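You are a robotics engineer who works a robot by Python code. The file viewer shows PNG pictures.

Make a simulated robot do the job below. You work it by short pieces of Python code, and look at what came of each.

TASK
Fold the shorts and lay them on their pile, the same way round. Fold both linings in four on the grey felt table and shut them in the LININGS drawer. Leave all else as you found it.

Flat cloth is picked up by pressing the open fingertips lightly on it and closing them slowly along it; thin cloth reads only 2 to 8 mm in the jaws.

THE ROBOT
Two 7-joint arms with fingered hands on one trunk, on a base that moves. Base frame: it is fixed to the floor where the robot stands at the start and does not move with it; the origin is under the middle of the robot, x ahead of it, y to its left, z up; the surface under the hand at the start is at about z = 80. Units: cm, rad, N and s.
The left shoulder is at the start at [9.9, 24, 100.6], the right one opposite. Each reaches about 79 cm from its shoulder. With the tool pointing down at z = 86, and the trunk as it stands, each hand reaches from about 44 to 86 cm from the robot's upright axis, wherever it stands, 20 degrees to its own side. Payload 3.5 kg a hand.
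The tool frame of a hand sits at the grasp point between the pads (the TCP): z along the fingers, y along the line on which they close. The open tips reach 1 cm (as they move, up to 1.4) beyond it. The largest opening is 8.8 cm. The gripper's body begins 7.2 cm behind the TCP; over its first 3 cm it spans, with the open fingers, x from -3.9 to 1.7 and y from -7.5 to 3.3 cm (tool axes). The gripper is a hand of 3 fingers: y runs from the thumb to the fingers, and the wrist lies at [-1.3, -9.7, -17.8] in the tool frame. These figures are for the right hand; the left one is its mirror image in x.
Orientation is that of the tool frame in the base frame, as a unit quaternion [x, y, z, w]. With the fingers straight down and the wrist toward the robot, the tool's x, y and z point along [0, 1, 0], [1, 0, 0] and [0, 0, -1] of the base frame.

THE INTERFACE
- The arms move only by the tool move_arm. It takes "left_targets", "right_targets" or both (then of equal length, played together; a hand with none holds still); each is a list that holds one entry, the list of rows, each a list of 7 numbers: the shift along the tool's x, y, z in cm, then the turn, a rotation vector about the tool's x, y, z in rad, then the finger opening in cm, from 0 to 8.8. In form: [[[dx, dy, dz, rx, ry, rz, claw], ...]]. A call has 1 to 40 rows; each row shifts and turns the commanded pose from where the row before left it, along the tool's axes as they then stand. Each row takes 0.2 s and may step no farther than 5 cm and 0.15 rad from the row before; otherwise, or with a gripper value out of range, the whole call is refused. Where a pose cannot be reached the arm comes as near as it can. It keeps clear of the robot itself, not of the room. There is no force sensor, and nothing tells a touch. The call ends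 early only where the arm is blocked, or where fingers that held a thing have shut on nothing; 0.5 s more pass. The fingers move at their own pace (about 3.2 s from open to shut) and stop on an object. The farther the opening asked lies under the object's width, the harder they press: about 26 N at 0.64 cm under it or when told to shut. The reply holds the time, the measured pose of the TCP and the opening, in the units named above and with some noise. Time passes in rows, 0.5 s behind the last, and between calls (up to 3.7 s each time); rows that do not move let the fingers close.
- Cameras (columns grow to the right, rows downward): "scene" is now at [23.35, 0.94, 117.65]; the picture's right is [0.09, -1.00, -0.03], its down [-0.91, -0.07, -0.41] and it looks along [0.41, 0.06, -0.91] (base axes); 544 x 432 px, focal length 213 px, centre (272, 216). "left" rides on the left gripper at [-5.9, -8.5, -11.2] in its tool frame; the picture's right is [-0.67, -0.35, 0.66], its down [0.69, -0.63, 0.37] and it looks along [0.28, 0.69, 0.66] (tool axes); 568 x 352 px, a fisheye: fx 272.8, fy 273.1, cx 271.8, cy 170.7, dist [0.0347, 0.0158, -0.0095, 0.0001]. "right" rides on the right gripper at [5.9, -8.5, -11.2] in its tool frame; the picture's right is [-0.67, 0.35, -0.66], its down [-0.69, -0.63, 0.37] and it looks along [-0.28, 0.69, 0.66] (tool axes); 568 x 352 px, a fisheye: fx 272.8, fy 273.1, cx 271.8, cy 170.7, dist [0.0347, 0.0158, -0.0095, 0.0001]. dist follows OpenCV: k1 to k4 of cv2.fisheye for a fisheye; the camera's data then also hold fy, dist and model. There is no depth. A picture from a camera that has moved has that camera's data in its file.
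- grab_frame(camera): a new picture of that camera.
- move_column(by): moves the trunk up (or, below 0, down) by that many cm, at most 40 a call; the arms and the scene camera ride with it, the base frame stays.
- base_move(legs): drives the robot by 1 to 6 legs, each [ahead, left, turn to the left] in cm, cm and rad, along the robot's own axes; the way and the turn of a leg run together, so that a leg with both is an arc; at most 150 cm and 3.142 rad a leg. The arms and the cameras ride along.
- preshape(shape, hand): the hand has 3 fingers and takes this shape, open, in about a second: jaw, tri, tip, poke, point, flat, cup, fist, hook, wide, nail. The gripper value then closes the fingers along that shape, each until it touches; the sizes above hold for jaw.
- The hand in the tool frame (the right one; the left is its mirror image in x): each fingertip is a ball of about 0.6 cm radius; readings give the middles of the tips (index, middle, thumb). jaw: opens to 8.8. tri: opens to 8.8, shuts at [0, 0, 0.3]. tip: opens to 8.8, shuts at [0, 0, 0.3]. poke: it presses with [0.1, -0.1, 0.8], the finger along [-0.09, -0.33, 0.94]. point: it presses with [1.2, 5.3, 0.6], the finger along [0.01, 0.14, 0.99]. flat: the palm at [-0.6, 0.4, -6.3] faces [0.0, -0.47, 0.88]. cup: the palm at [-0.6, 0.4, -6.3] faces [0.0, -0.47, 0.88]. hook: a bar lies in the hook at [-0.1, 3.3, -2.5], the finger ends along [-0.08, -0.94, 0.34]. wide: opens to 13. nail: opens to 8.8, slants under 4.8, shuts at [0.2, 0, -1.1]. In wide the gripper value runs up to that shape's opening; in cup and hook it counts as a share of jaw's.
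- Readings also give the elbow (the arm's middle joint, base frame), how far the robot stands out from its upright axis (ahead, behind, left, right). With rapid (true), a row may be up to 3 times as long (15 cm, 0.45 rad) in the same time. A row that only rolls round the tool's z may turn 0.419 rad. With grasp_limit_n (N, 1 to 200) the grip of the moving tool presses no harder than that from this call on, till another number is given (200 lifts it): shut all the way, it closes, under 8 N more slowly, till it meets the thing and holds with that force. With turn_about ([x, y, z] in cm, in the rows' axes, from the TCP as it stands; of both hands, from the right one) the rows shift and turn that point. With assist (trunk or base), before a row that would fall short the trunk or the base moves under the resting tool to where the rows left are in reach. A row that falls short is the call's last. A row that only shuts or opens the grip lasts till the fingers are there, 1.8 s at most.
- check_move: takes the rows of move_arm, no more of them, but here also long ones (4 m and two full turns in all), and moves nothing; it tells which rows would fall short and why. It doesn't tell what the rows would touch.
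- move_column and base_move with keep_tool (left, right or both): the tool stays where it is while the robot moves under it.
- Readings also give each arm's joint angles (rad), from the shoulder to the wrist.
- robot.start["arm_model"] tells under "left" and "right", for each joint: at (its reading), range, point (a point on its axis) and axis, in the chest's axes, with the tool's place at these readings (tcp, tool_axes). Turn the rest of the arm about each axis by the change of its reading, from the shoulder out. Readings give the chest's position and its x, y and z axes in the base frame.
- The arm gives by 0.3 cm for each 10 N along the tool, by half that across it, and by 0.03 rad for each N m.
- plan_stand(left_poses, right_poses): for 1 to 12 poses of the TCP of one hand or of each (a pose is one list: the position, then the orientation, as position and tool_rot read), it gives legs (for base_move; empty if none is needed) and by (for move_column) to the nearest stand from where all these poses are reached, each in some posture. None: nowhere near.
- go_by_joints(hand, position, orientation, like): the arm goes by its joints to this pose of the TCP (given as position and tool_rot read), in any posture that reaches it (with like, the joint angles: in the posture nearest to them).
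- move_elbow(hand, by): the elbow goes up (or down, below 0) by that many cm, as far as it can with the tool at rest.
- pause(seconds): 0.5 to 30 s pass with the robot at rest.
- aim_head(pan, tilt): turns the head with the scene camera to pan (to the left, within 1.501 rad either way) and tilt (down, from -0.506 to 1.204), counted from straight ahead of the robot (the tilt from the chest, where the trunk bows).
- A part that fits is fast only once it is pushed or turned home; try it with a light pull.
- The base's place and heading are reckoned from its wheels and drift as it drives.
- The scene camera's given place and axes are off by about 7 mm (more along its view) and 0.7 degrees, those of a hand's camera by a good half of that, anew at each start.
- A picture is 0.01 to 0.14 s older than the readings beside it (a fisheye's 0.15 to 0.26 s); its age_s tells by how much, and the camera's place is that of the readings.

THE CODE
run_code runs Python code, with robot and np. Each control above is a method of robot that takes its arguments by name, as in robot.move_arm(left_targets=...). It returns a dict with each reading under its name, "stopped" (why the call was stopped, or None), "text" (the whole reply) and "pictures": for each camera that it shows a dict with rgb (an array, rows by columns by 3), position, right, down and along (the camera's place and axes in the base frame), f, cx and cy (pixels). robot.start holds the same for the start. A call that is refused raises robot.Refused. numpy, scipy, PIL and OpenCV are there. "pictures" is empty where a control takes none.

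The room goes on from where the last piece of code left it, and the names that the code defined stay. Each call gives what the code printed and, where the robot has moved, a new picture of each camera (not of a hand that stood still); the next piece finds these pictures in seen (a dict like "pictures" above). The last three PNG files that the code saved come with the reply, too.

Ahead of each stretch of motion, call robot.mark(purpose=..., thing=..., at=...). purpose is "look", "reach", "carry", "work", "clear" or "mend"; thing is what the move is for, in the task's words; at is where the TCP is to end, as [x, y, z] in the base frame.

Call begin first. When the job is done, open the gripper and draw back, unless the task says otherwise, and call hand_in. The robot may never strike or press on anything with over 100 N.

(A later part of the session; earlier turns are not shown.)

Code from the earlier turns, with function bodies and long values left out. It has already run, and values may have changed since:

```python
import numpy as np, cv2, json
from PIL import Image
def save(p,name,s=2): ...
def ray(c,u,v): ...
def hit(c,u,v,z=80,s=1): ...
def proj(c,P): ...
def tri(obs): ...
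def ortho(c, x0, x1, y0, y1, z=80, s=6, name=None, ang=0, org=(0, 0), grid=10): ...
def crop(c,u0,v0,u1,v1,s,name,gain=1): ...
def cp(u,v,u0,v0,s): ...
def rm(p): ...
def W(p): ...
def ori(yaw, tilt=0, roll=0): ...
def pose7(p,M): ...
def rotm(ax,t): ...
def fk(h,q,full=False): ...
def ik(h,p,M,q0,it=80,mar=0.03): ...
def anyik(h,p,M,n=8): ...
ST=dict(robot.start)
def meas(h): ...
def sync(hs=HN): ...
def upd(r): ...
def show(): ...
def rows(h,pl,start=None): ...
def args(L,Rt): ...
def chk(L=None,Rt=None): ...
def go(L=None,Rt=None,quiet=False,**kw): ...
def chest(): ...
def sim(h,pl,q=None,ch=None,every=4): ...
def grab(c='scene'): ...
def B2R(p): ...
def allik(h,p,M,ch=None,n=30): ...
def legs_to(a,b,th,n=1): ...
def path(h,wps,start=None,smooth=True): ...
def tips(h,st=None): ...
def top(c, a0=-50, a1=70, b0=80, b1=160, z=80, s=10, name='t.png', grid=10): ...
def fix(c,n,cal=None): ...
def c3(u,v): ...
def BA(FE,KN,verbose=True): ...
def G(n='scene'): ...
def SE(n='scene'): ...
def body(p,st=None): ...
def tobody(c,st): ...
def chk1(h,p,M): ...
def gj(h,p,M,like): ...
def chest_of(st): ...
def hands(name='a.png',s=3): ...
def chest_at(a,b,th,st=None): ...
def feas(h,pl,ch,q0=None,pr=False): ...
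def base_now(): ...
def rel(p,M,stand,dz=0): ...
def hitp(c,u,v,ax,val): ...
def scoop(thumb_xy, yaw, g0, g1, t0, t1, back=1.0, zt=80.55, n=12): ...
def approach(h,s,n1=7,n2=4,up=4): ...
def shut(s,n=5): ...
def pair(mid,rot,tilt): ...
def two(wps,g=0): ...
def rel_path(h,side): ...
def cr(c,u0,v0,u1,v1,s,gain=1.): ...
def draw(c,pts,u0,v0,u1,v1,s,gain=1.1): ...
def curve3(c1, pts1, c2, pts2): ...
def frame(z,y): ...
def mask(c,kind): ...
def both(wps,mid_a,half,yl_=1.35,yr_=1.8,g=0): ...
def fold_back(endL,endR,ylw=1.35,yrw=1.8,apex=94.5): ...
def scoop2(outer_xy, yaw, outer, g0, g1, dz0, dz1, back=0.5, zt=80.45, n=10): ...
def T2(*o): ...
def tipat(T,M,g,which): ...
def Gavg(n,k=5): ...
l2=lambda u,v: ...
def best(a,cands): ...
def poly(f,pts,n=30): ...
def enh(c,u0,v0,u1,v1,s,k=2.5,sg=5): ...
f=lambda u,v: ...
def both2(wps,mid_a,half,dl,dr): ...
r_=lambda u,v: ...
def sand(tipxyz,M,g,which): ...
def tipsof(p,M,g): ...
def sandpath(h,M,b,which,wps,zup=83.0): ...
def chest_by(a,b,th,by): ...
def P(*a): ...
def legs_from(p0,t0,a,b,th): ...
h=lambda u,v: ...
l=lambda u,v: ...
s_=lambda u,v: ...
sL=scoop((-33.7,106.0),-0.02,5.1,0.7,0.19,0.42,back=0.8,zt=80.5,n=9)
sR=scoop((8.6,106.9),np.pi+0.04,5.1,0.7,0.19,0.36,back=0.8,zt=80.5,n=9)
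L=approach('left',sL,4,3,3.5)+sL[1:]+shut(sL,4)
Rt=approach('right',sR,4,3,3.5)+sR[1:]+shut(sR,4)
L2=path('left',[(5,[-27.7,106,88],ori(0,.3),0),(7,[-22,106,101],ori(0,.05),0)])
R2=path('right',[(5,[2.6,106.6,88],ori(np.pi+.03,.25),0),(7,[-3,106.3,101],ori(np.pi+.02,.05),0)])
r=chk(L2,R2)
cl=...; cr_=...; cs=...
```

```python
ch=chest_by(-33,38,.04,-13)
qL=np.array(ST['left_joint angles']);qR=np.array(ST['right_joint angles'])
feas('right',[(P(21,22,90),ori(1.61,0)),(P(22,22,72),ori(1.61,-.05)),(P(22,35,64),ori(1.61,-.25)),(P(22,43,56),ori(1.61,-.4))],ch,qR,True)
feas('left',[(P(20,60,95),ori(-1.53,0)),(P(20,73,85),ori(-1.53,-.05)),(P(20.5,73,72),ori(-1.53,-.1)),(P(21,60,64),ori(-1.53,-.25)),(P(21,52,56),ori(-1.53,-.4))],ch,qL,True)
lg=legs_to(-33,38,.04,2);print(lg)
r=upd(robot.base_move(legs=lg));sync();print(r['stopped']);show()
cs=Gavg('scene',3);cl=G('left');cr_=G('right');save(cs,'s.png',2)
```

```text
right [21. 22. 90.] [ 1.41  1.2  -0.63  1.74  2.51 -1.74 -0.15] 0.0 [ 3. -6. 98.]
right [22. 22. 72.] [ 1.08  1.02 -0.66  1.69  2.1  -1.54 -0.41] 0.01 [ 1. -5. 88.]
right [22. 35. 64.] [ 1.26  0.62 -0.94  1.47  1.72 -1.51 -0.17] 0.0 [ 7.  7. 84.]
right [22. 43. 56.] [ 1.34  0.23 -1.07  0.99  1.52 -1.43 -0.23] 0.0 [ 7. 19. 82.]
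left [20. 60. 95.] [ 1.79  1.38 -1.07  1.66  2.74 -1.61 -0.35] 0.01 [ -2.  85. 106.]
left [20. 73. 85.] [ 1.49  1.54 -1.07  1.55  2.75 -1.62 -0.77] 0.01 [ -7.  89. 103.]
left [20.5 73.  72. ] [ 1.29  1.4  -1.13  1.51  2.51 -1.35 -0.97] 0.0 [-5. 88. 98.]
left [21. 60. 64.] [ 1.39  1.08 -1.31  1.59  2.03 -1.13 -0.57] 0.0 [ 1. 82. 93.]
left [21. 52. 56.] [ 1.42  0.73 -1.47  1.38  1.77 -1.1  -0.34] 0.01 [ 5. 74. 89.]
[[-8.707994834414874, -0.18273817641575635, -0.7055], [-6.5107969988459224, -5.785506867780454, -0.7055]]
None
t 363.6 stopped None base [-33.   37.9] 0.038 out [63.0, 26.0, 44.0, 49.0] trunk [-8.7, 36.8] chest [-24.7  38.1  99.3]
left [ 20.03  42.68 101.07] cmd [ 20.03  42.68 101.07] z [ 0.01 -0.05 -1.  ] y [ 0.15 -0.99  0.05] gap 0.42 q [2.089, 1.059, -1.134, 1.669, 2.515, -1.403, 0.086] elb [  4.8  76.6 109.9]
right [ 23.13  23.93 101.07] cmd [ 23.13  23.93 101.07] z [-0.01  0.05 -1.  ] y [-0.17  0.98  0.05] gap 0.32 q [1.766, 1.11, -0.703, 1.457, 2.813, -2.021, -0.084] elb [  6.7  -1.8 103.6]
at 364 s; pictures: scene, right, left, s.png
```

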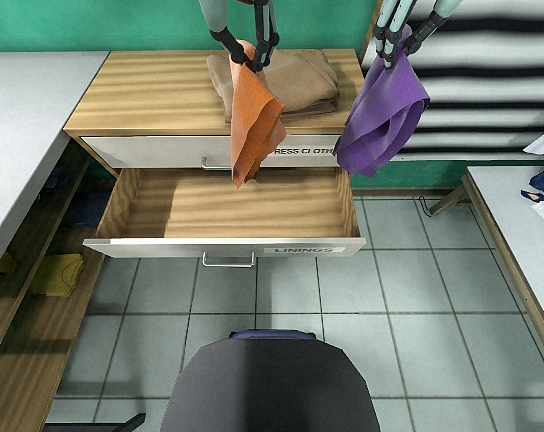

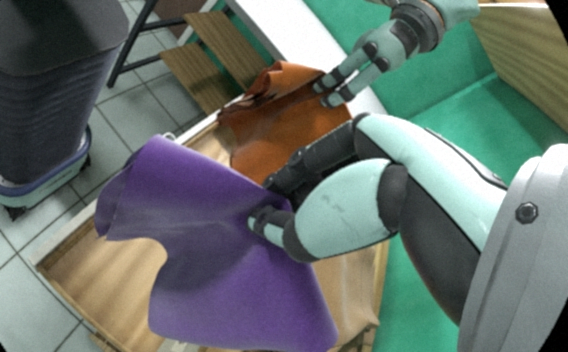

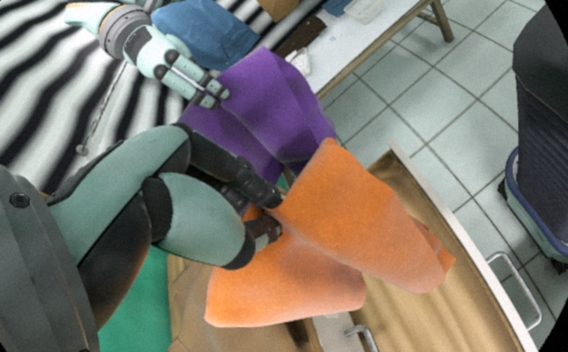

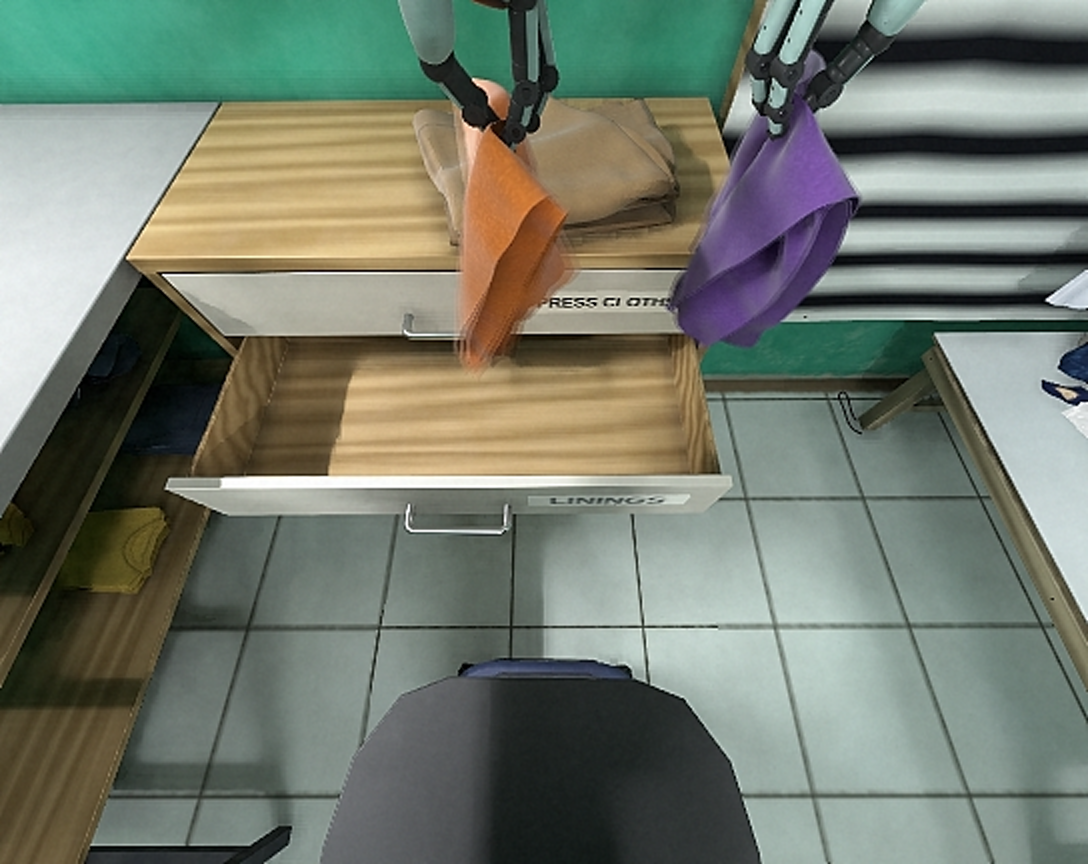

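```python
cs=G('scene')
print('panel',[hitp(cs,*f(*q),2,64.6) for q in [(168,478),(165,490),(731,476),(732,487),(450,477)]])
print('wall',[hitp(cs,*f(*q),2,62.4) for q in [(246,338),(193,474),(693,338),(720,473)]])
print('upper front',[hitp(cs,*f(*q),2,65.1) for q in [(226,335),(620,334)]], 'handles',hitp(cs,*f(407,333),2,69.3),hitp(cs,*f(408,530),2,56.15),hitp(cs,*f(504,531),2,56.15))
print('table edge',[hitp(cs,*f(*q),2,80) for q in [(127,260),(0,450)]])
Image.fromarray(cr(cs,200,10,450,200,5,1.1)).save('b.png')
```

```text
panel [array([ 9.6, 88.2, 64.6]), array([ 7.9, 87.9, 64.6]), array([13. , 15.6, 64.6]), array([11.6, 15.7, 64.6]), array([11.3, 51.7, 64.6])]
wall [array([34.3, 88.5, 62.4]), array([11. , 87.2, 62.4]), array([37.1, 17.2, 62.4]), array([14.3, 16.1, 62.4])]
upper front [array([32.6, 89.3, 65.1]), array([35.2, 29.2, 65.1])] handles [30.7 59.6 69.3] [ 6.2 58.7 56.2] [ 6.7 45.1 56.2]
table edge [array([31.7, 90.9, 80. ]), array([ 6.4, 90.4, 80. ])]
at 367 s; pictures: b.png
```

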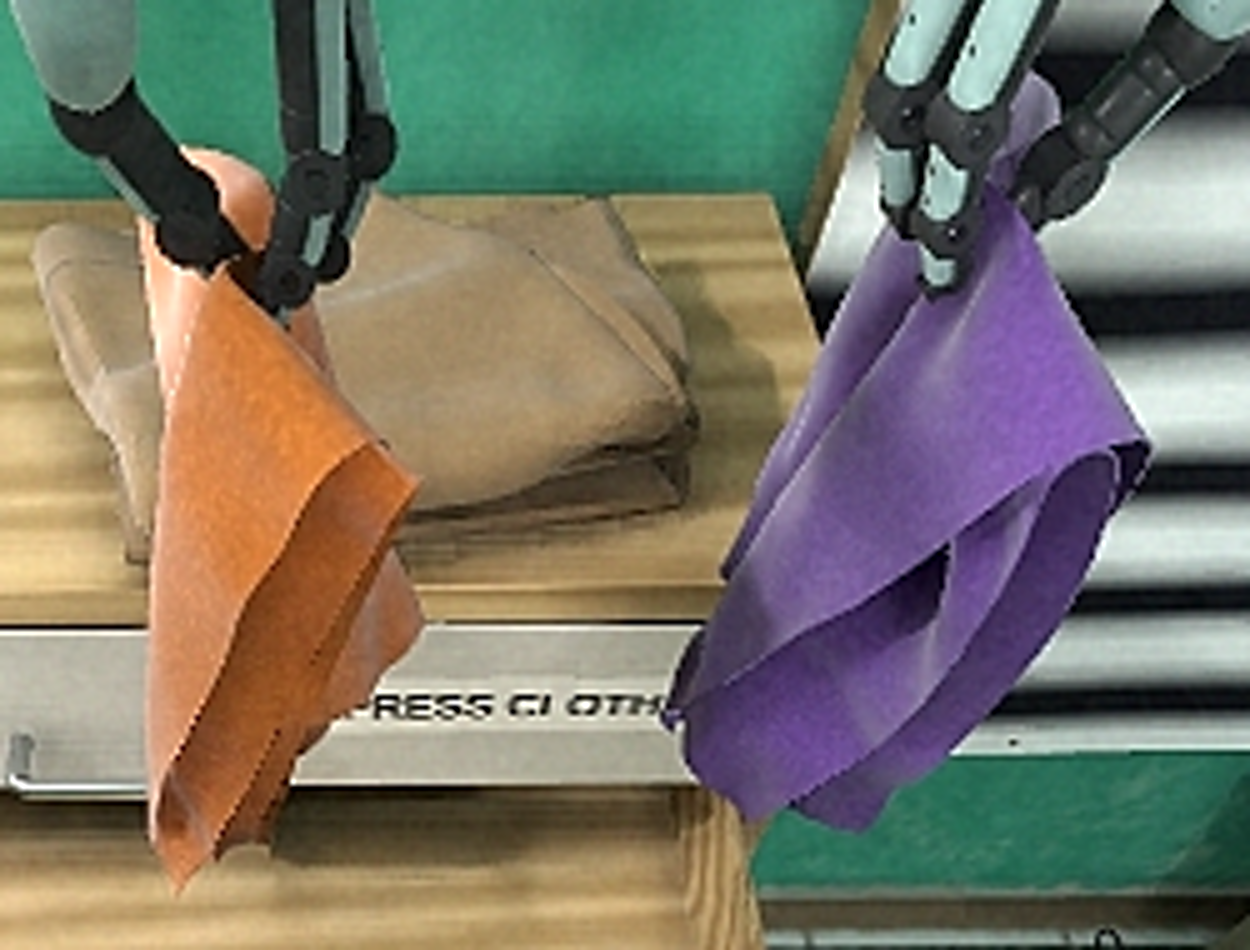

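```python
YR=np.pi/2+.047;YL=-np.pi/2+.047
Rt=path('right',[(10,[24.3,23.3,73.8],ori(YR,0),0),(4,[24.1,29.3,70.2],ori(YR,-.15),0),(4,[23.8,36.6,63.7],ori(YR,-.3),0),(5,[23.5,43.3,56.0],ori(YR,-.38),0)])
L=path('left',[(16,[21.8,73,90],ori(YL,-.1),0),(7,None,None,0)])
R3=path('right',[(6,[23.4,45.3,56.3],ori(YR,-.25),2.8),(3,[23.2,47.3,58],ori(YR,-.15),3.2)],start=Rt[-1])
r=chk(None,Rt+R3);r2=chk(L,Rt);sim('right',Rt);sim('left',L)
if 'every row' in r['text'] and 'every row' in r2['text']:
    robot.mark(purpose='carry',thing='purple lining',at=list(W([23.5,43.3,56])))
    go(L,Rt)
    cs=G('scene');cr_=G('right');Image.fromarray(cr(cs,180,140,400,270,6,1.1)).save('b.png');save(cr_,'r.png',2)
```

```text
right_targets 32 maxstep 3.37 0.038
every row is in reach
right fingertips at the last pose, as now bent (base frame): [[39.1, 36.1, 57.5], [40.3, 35.3, 57.8], [39.0, 35.0, 58.0]]
left_targets 23 maxstep 2.74 0.011
right_targets 23 maxstep 3.37 0.038
every row is in reach
left fingertips at the last pose, as now bent (base frame): [[47.1, 58.8, 89.6], [48.4, 58.0, 89.5], [48.1, 59.0, 90.1]]
right fingertips at the last pose, as now bent (base frame): [[37.8, 32.2, 55.4], [39.0, 31.4, 55.7], [37.8, 31.2, 56.0]]
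right 3 [23.7 23.6 90.4] [ 1.49  1.09 -0.65  1.6   2.54 -1.82 -0.22] err 0.0 elb [ 6. -4. 97.]
right 7 [24.2 23.3 77.7] [ 1.22  1.   -0.64  1.62  2.25 -1.63 -0.38] err 0.0 elb [ 4. -4. 90.]
right 11 [24.2 25.5 71.9] [ 1.19  0.9  -0.72  1.6   2.05 -1.57 -0.36] err 0.0 elb [ 5. -2. 87.]
right 15 [24.  33.  67.2] [ 1.29  0.67 -0.89  1.49  1.82 -1.56 -0.2 ] err 0.0 elb [ 7.  5. 86.]
right 19 [23.7 40.  60. ] [ 1.33  0.38 -1.01  1.18  1.61 -1.49 -0.21] err 0.01 elb [ 8. 14. 83.]
right 22 [23.5 43.3 56. ] [ 1.36  0.2  -1.05  0.91  1.53 -1.41 -0.3 ] err 0.01 elb [ 7. 19. 83.]
left 3 [20.5 50.3 98.3] [ 1.96  1.22 -1.11  1.7   2.59 -1.48 -0.08] err 0.0 elb [  2.  81. 108.]
left 7 [21.1 60.4 94.6] [ 1.81  1.41 -1.09  1.67  2.7  -1.59 -0.32] err 0.0 elb [ -2.  85. 106.]
left 11 [21.6 69.2 91.4] [ 1.69  1.51 -1.1   1.55  2.77 -1.71 -0.54] err 0.0 elb [ -5.  87. 105.]
left 15 [21.8 73.  90. ] [ 1.66  1.52 -1.11  1.48  2.79 -1.78 -0.63] err 0.01 elb [ -5.  88. 105.]
left 19 [21.8 73.  90. ] [ 1.66  1.52 -1.11  1.48  2.79 -1.78 -0.63] err 0.01 elb [ -5.  88. 105.]
left 22 [21.8 73.  90. ] [ 1.66  1.52 -1.11  1.48  2.79 -1.78 -0.63] err 0.01 elb [ -5.  88. 105.]
t 372.6 stopped None base [-33.1  37.9] 0.04 out [63.0, 26.0, 56.0, 30.0] trunk [-8.7, 36.8] chest [-24.7  38.4  99.3]
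left [21.93 72.96 89.98] cmd [21.8 73.  90. ] z [-0.   0.1 -1. ] y [ 0.04 -0.99 -0.1 ] gap 0.42 q [1.641, 1.522, -1.066, 1.492, 2.784, -1.792, -0.602] elb [ -5.2  87.8 104.6]
right [23.44 43.38 55.96] cmd [23.5 43.3 56. ] z [ 0.02 -0.37 -0.93] y [-0.05  0.93 -0.37] gap 0.32 q [1.358, 0.218, -1.059, 0.949, 1.536, -1.408, -0.281] elb [ 6.9 19.  82.8]
at 373 s; pictures: scene, right, left, b.png, r.png
```

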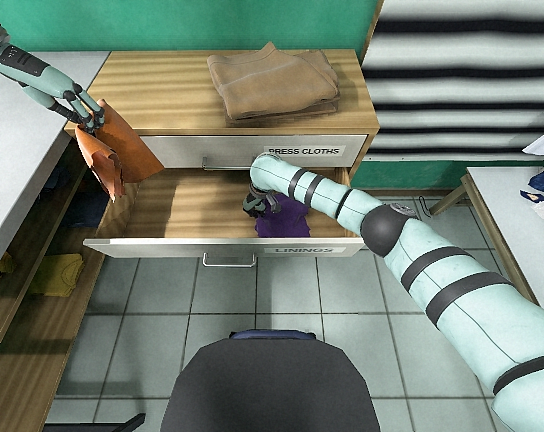

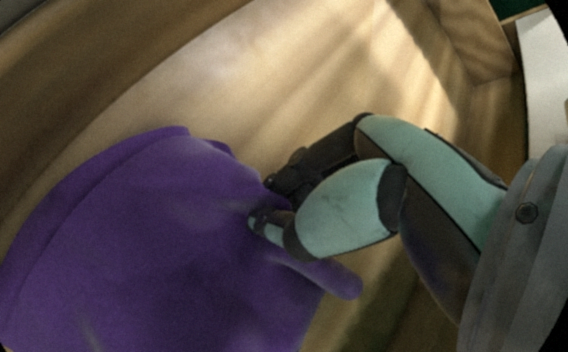

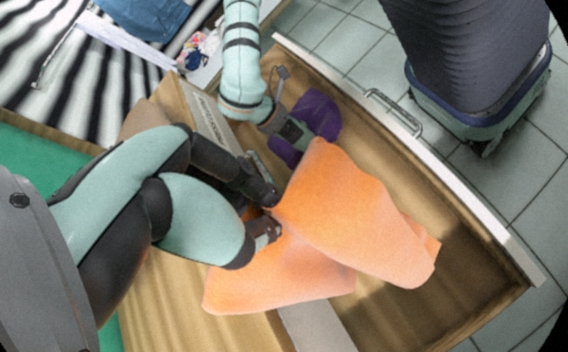

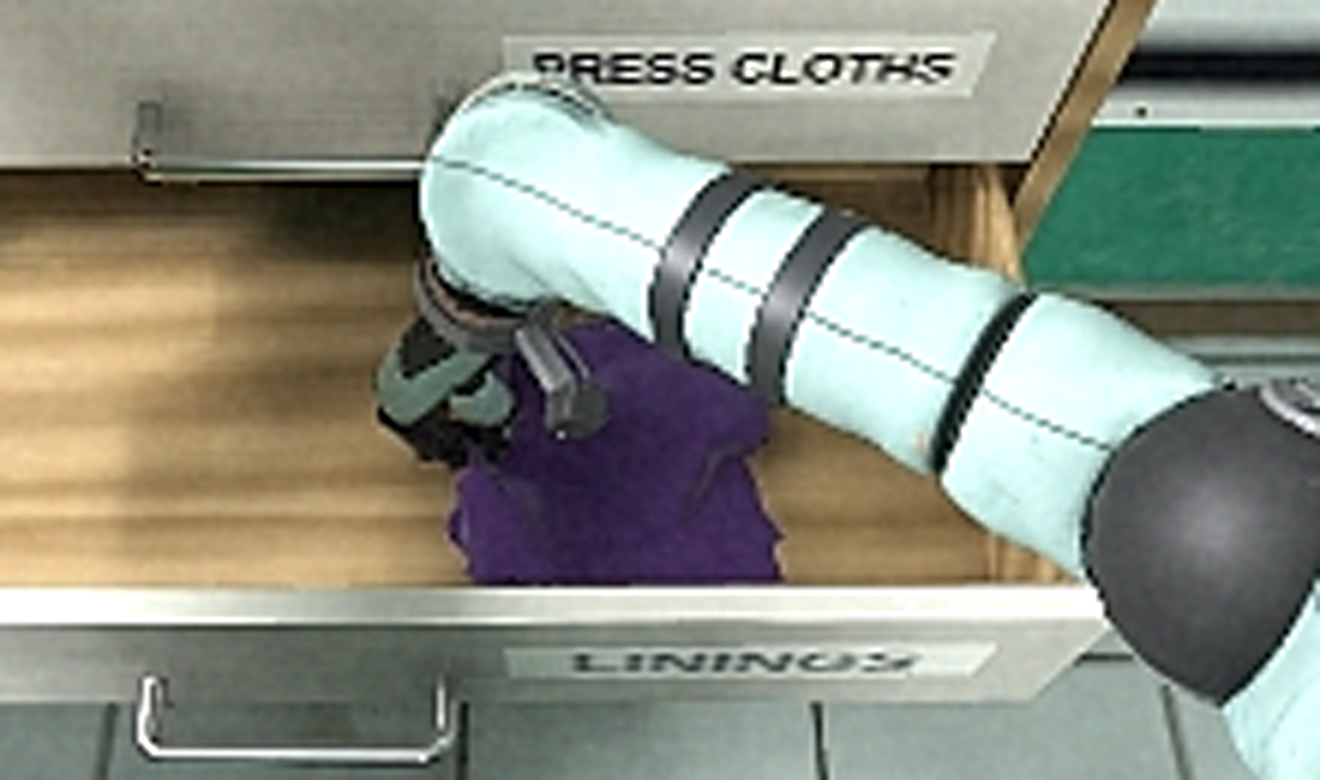

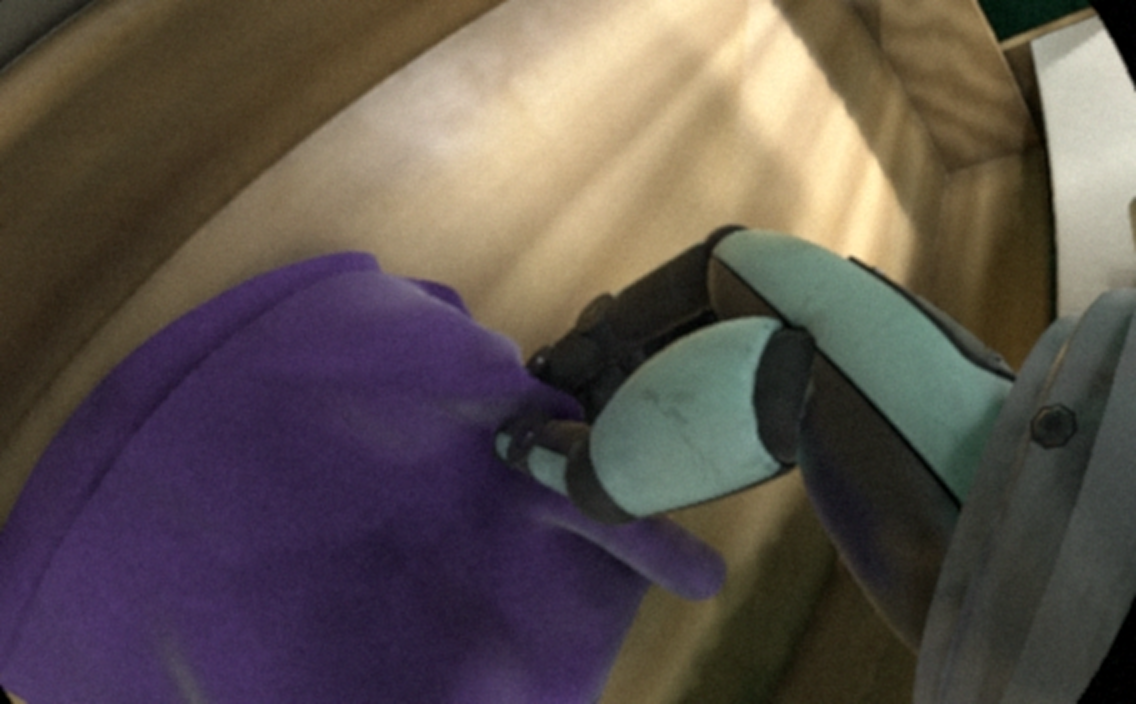

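```python
Rt=path('right',[(6,[23.4,45.2,56.2],ori(YR,-.25),2.8),(3,[23.0,47.0,58.2],ori(YR,-.15),3.2),(4,[20.5,43,70],ori(YR,-.05),3.2),(5,[17,29,78],ori(YR,0.05),3.2)])
L=path('left',[(10,None,None,0),(8,[22,73.8,73.8],ori(YL,-.08),0)])
r=chk(L,Rt);sim('right',Rt);sim('left',L)
if 'every row' in r['text']:
    robot.mark(purpose='clear',thing='purple lining',at=list(W([17,29,78])))
    go(L,Rt)
    cs=G('scene');cr_=G('right');cl=G('left')
    ims=[top(c,8,40,16,60,54,18,None,5) for c in (cs,cr_,cl)]
    Image.fromarray(np.clip(np.hstack(ims)*1.3,0,255).astype(np.uint8)).save('t2.png');Image.fromarray(cr(cr_,0,0,568,352,2,1.4)).save('r.png')
```

```text
left_targets 18 maxstep 2.88 0.003
right_targets 18 maxstep 4.13 0.033
every row is in reach
left fingertips at the last pose, as now bent (base frame): [[47.7, 59.5, 73.4], [48.9, 58.6, 73.4], [48.7, 59.6, 73.9]]
right fingertips at the last pose, as now bent (base frame): [[26.5, 21.6, 77.7], [27.7, 20.8, 77.9], [26.4, 20.6, 78.0]]
right 3 [23.5 44.3 56.1] [ 1.34  0.21 -1.02  0.93  1.55 -1.34 -0.36] err 0.01 elb [ 7. 19. 82.]
right 7 [23.2 46.6 57.2] [ 1.32  0.21 -0.98  0.96  1.57 -1.28 -0.41] err 0.02 elb [ 7. 19. 82.]
right 11 [21.2 44.4 67.2] [ 1.32  0.45 -0.91  1.43  1.69 -1.41 -0.15] err 0.0 elb [ 8. 12. 84.]
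right 15 [18.  33.8 76.1] [ 1.23  0.86 -0.74  1.87  1.96 -1.48 -0.07] err 0.01 elb [ 5. -0. 87.]
right 17 [17. 29. 78.] [ 1.14  1.01 -0.64  1.96  2.08 -1.47 -0.14] err 0.0 elb [ 3. -4. 89.]
left 3 [21.8 73.  90. ] [ 1.64  1.51 -1.07  1.48  2.78 -1.8  -0.61] err 0.01 elb [ -5.  88. 104.]
left 7 [21.8 73.  90. ] [ 1.64  1.51 -1.07  1.48  2.78 -1.8  -0.61] err 0.01 elb [ -5.  88. 104.]
left 11 [21.8 73.1 87.7] [ 1.58  1.51 -1.07  1.49  2.75 -1.73 -0.66] err 0.0 elb [ -5.  88. 104.]
left 15 [22.  73.6 77. ] [ 1.36  1.45 -1.08  1.49  2.6  -1.48 -0.9 ] err 0.0 elb [ -5.  88. 100.]
left 17 [22.  73.8 73.8] [ 1.3   1.42 -1.09  1.46  2.57 -1.42 -0.96] err 0.02 elb [-5. 88. 98.]
t 376.8 stopped None base [-33.1  37.9] 0.04 out [63.0, 26.0, 56.0, 51.0] trunk [-8.7, 36.8] chest [-24.7  38.3  99.3]
left [22.15 73.72 73.73] cmd [22.  73.8 73.8] z [-0.    0.08 -1.  ] y [ 0.04 -1.   -0.08] gap 0.42 q [1.339, 1.431, -1.134, 1.471, 2.583, -1.405, -0.976] elb [-4.7 88.1 98.7]
right [16.9  29.14 78.  ] cmd [17. 29. 78.] z [-0.01  0.05 -1.  ] y [-0.05  1.    0.05] gap 3.17 q [1.15, 1.019, -0.648, 1.976, 2.087, -1.468, -0.131] elb [ 2.7 -4.5 88.9]
at 377 s; pictures: scene, right, left, t2.png, r.png
```

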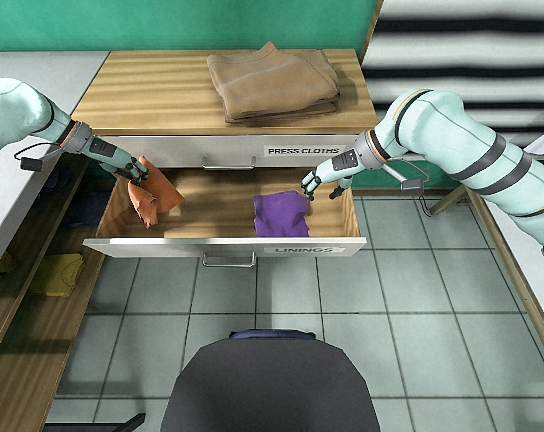

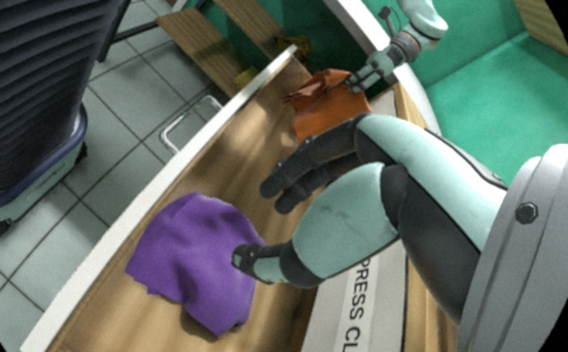

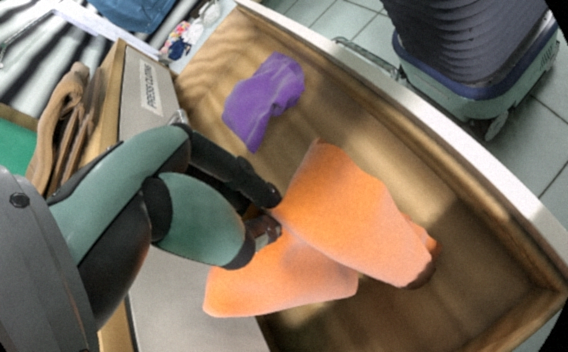

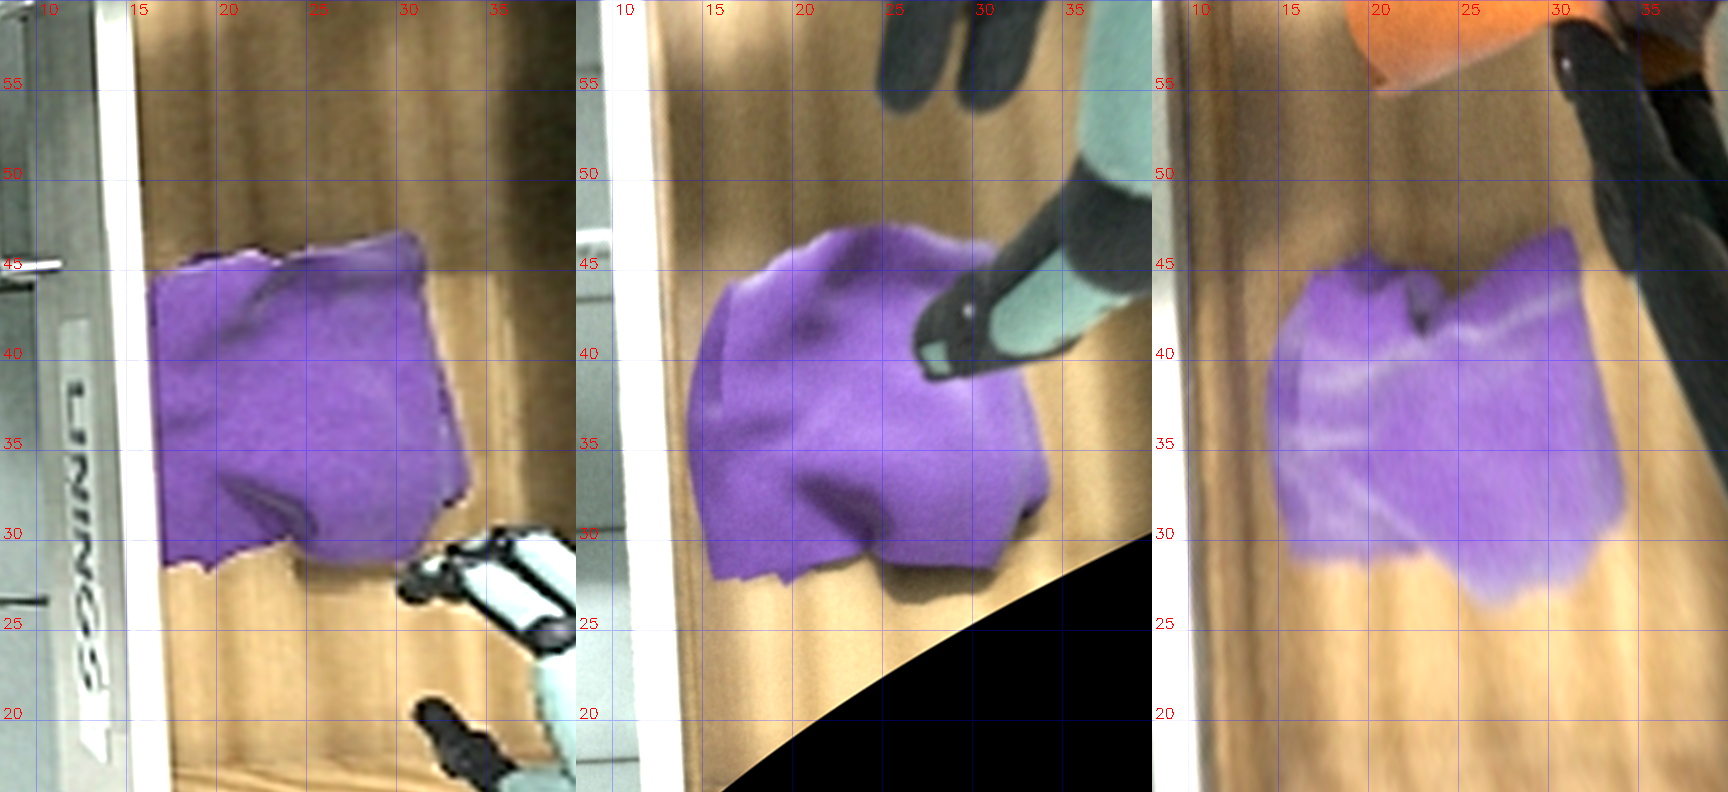

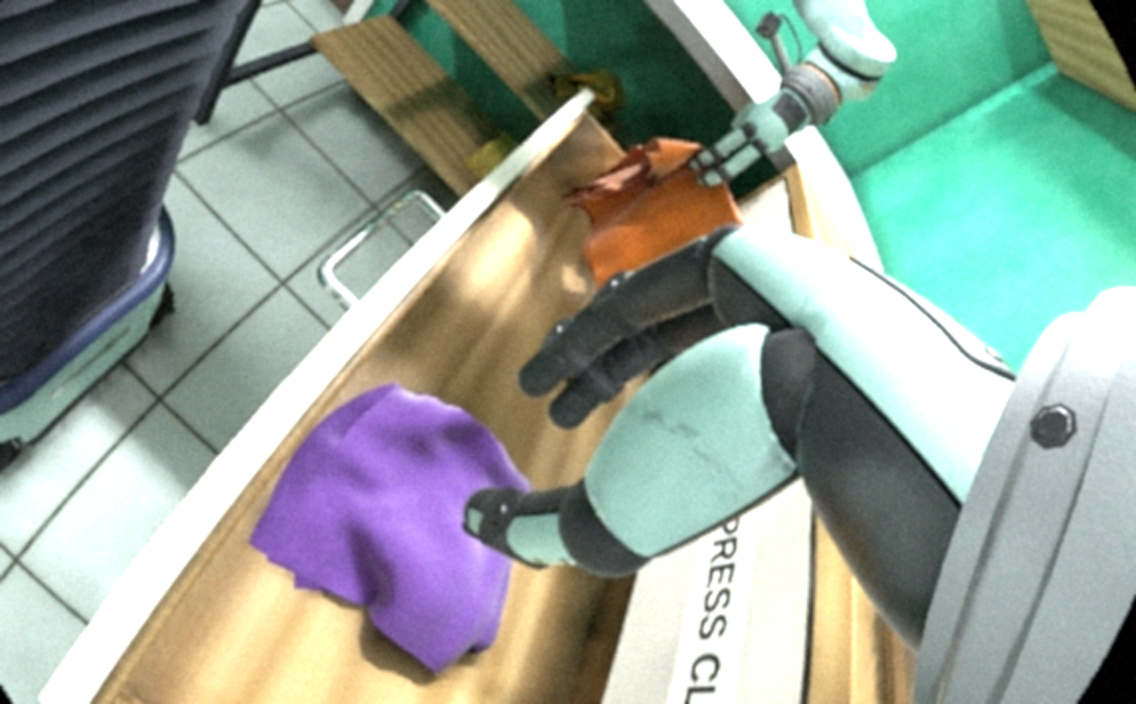

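```python
L=path('left',[(4,[22.3,68.3,70.0],ori(YL,-.17),0),(4,[22.6,61,64.0],ori(YL,-.3),0),(5,[23.0,53.8,55.9],ori(YL,-.38),0)])
L3=path('left',[(6,[23.0,51.9,56.0],ori(YL,-.25),2.8),(3,[22.8,50.3,58.4],ori(YL,-.15),3.2),(4,[19.5,54,70],ori(YL,-.05),3.2),(5,[15,60,80],ori(YL,0.05),3.2)],start=L[-1])
r=chk(L+L3);sim('left',L+L3)
if 'every row' in r['text']:
    robot.mark(purpose='carry',thing='orange lining',at=list(W([23,53.8,56])))
    go(L)
    cs=G('scene');cl=G('left');cr_=G('right');Image.fromarray(cr(cs,120,140,340,270,6,1.1)).save('b.png');Image.fromarray(cr(cl,0,0,568,352,2,1.3)).save('l.png')
```

```text
left_targets 31 maxstep 3.81 0.033
every row is in reach
left fingertips at the last pose, as now bent (base frame): [[35.9, 49.3, 79.7], [37.2, 48.4, 79.7], [36.9, 49.5, 80.2]]
left 3 [22.3 68.3 70. ] [ 1.37  1.31 -1.21  1.55  2.34 -1.27 -0.81] err 0.0 elb [-2. 86. 97.]
left 7 [22.6 61.  64. ] [ 1.42  1.08 -1.34  1.55  2.03 -1.17 -0.56] err 0.0 elb [ 2. 82. 94.]
left 11 [23.  54.4 56.7] [ 1.41  0.8  -1.42  1.36  1.84 -1.1  -0.45] err 0.0 elb [ 5. 75. 89.]
left 15 [23.  53.1 55.9] [ 1.38  0.78 -1.4   1.33  1.85 -1.06 -0.5 ] err 0.02 elb [ 5. 75. 88.]
left 19 [23.  51.3 56.4] [ 1.35  0.77 -1.35  1.34  1.89 -1.01 -0.57] err 0.0 elb [ 5. 75. 87.]
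left 23 [21.5 51.6 63.6] [ 1.37  0.96 -1.28  1.58  1.99 -1.02 -0.53] err 0.0 elb [ 4. 79. 91.]
left 27 [17.4 56.7 75.1] [ 1.4   1.32 -1.15  1.91  2.24 -1.09 -0.53] err 0.01 elb [-2. 86. 98.]
left 30 [15. 60. 80.] [ 1.38  1.52 -1.06  2.    2.45 -1.12 -0.63] err 0.0 elb [ -6.  89. 101.]
t 381.4 stopped None base [-33.1  37.9] 0.04 out [63.0, 26.0, 43.0, 51.0] trunk [-8.7, 36.8] chest [-24.7  38.2  99.2]
left [23.14 53.71 55.88] cmd [23.  53.8 55.9] z [-0.01  0.37 -0.93] y [ 0.04 -0.93 -0.37] gap 0.42 q [1.407, 0.775, -1.421, 1.351, 1.806, -1.105, -0.424] elb [ 5.6 74.7 88.5]
right [16.94 29.07 78.02] cmd [17. 29. 78.] z [-0.01  0.05 -1.  ] y [-0.05  1.    0.05] gap 3.17 q [1.152, 1.021, -0.648, 1.977, 2.089, -1.468, -0.127] elb [ 2.7 -4.6 88.9]
at 381 s; pictures: scene, left, b.png, l.png
```

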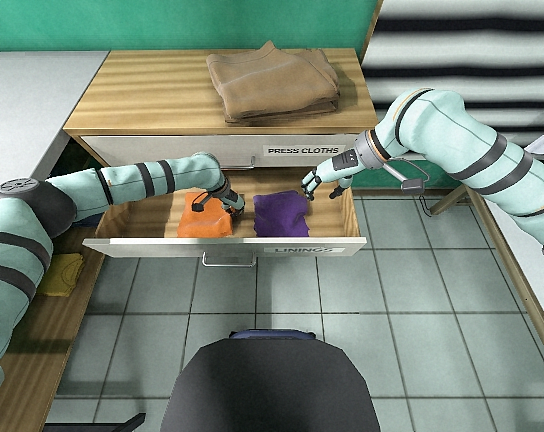

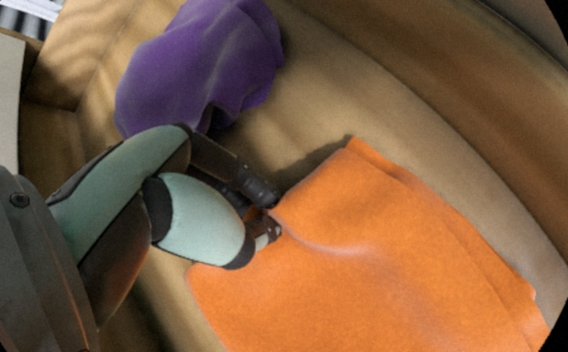

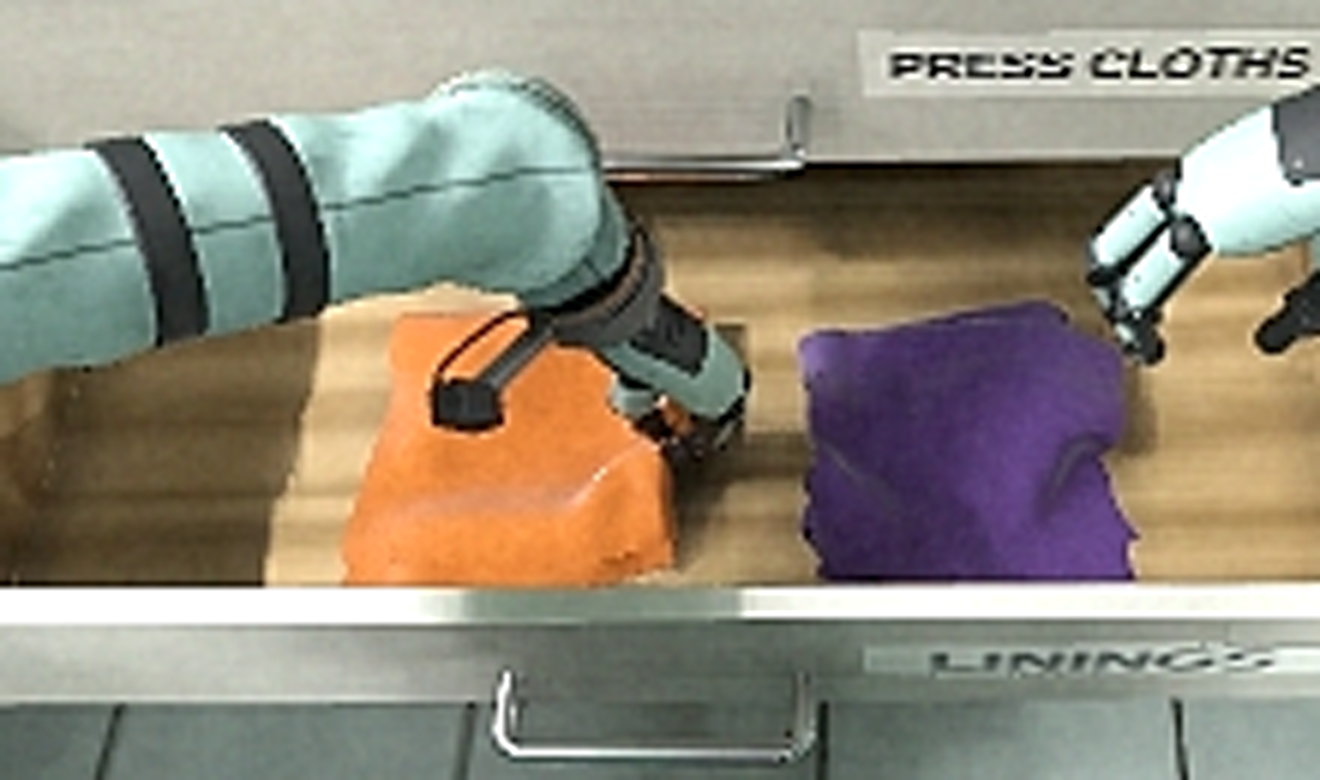

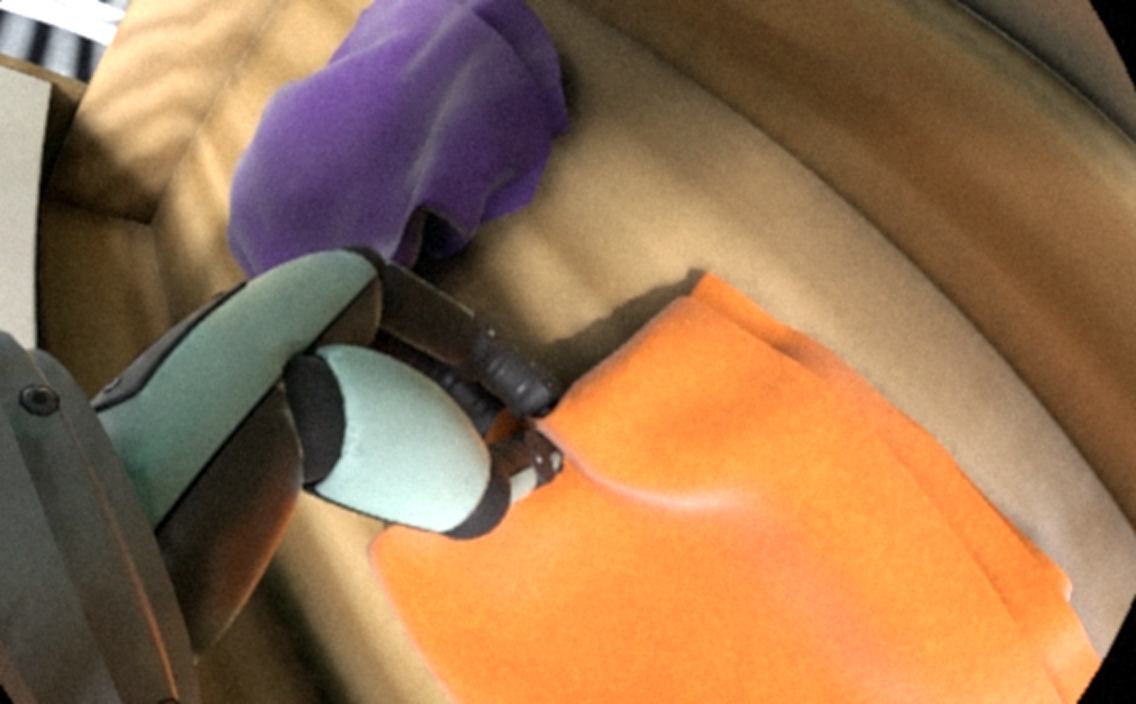

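```python
cl_low=cl
robot.mark(purpose='clear',thing='orange lining',at=list(W([15,60,80])))
go(L3)
cs=Gavg('scene',4);cl=Gavg('left',4);cr_=Gavg('right',4)
ims=[top(c,8,40,20,76,54,16,None,5) for c in (cs,cr_,cl)]
Image.fromarray(np.clip(np.hstack(ims)*1.2,0,255).astype(np.uint8)).save('t2.png')
Image.fromarray(np.clip(enh(cr_,110,180,290,345,7,2,5)*1.3,0,255).astype(np.uint8)).save('r.png')
Image.fromarray(np.clip(enh(cl_low,100,0,300,150,6,2,5)*1.7,0,255).astype(np.uint8)).save('l.png')
```

```text
t 385.4 stopped None base [-33.1  37.9] 0.04 out [56.0, 26.0, 57.0, 51.0] trunk [-8.7, 36.8] chest [-24.8  38.2  99.3]
left [15.15 59.98 80.  ] cmd [15. 60. 80.] z [ 0.   -0.05 -1.  ] y [ 0.04 -1.    0.05] gap 3.08 q [1.37, 1.518, -1.044, 2.009, 2.449, -1.124, -0.628] elb [ -6.4  88.9 101. ]
right [16.93 29.12 78.02] cmd [17. 29. 78.] z [-0.01  0.05 -1.  ] y [-0.05  1.    0.05] gap 3.17 q [1.15, 1.018, -0.648, 1.972, 2.089, -1.468, -0.131] elb [ 2.7 -4.5 89. ]
at 385 s; pictures: scene, left, t2.png, r.png, l.png
```

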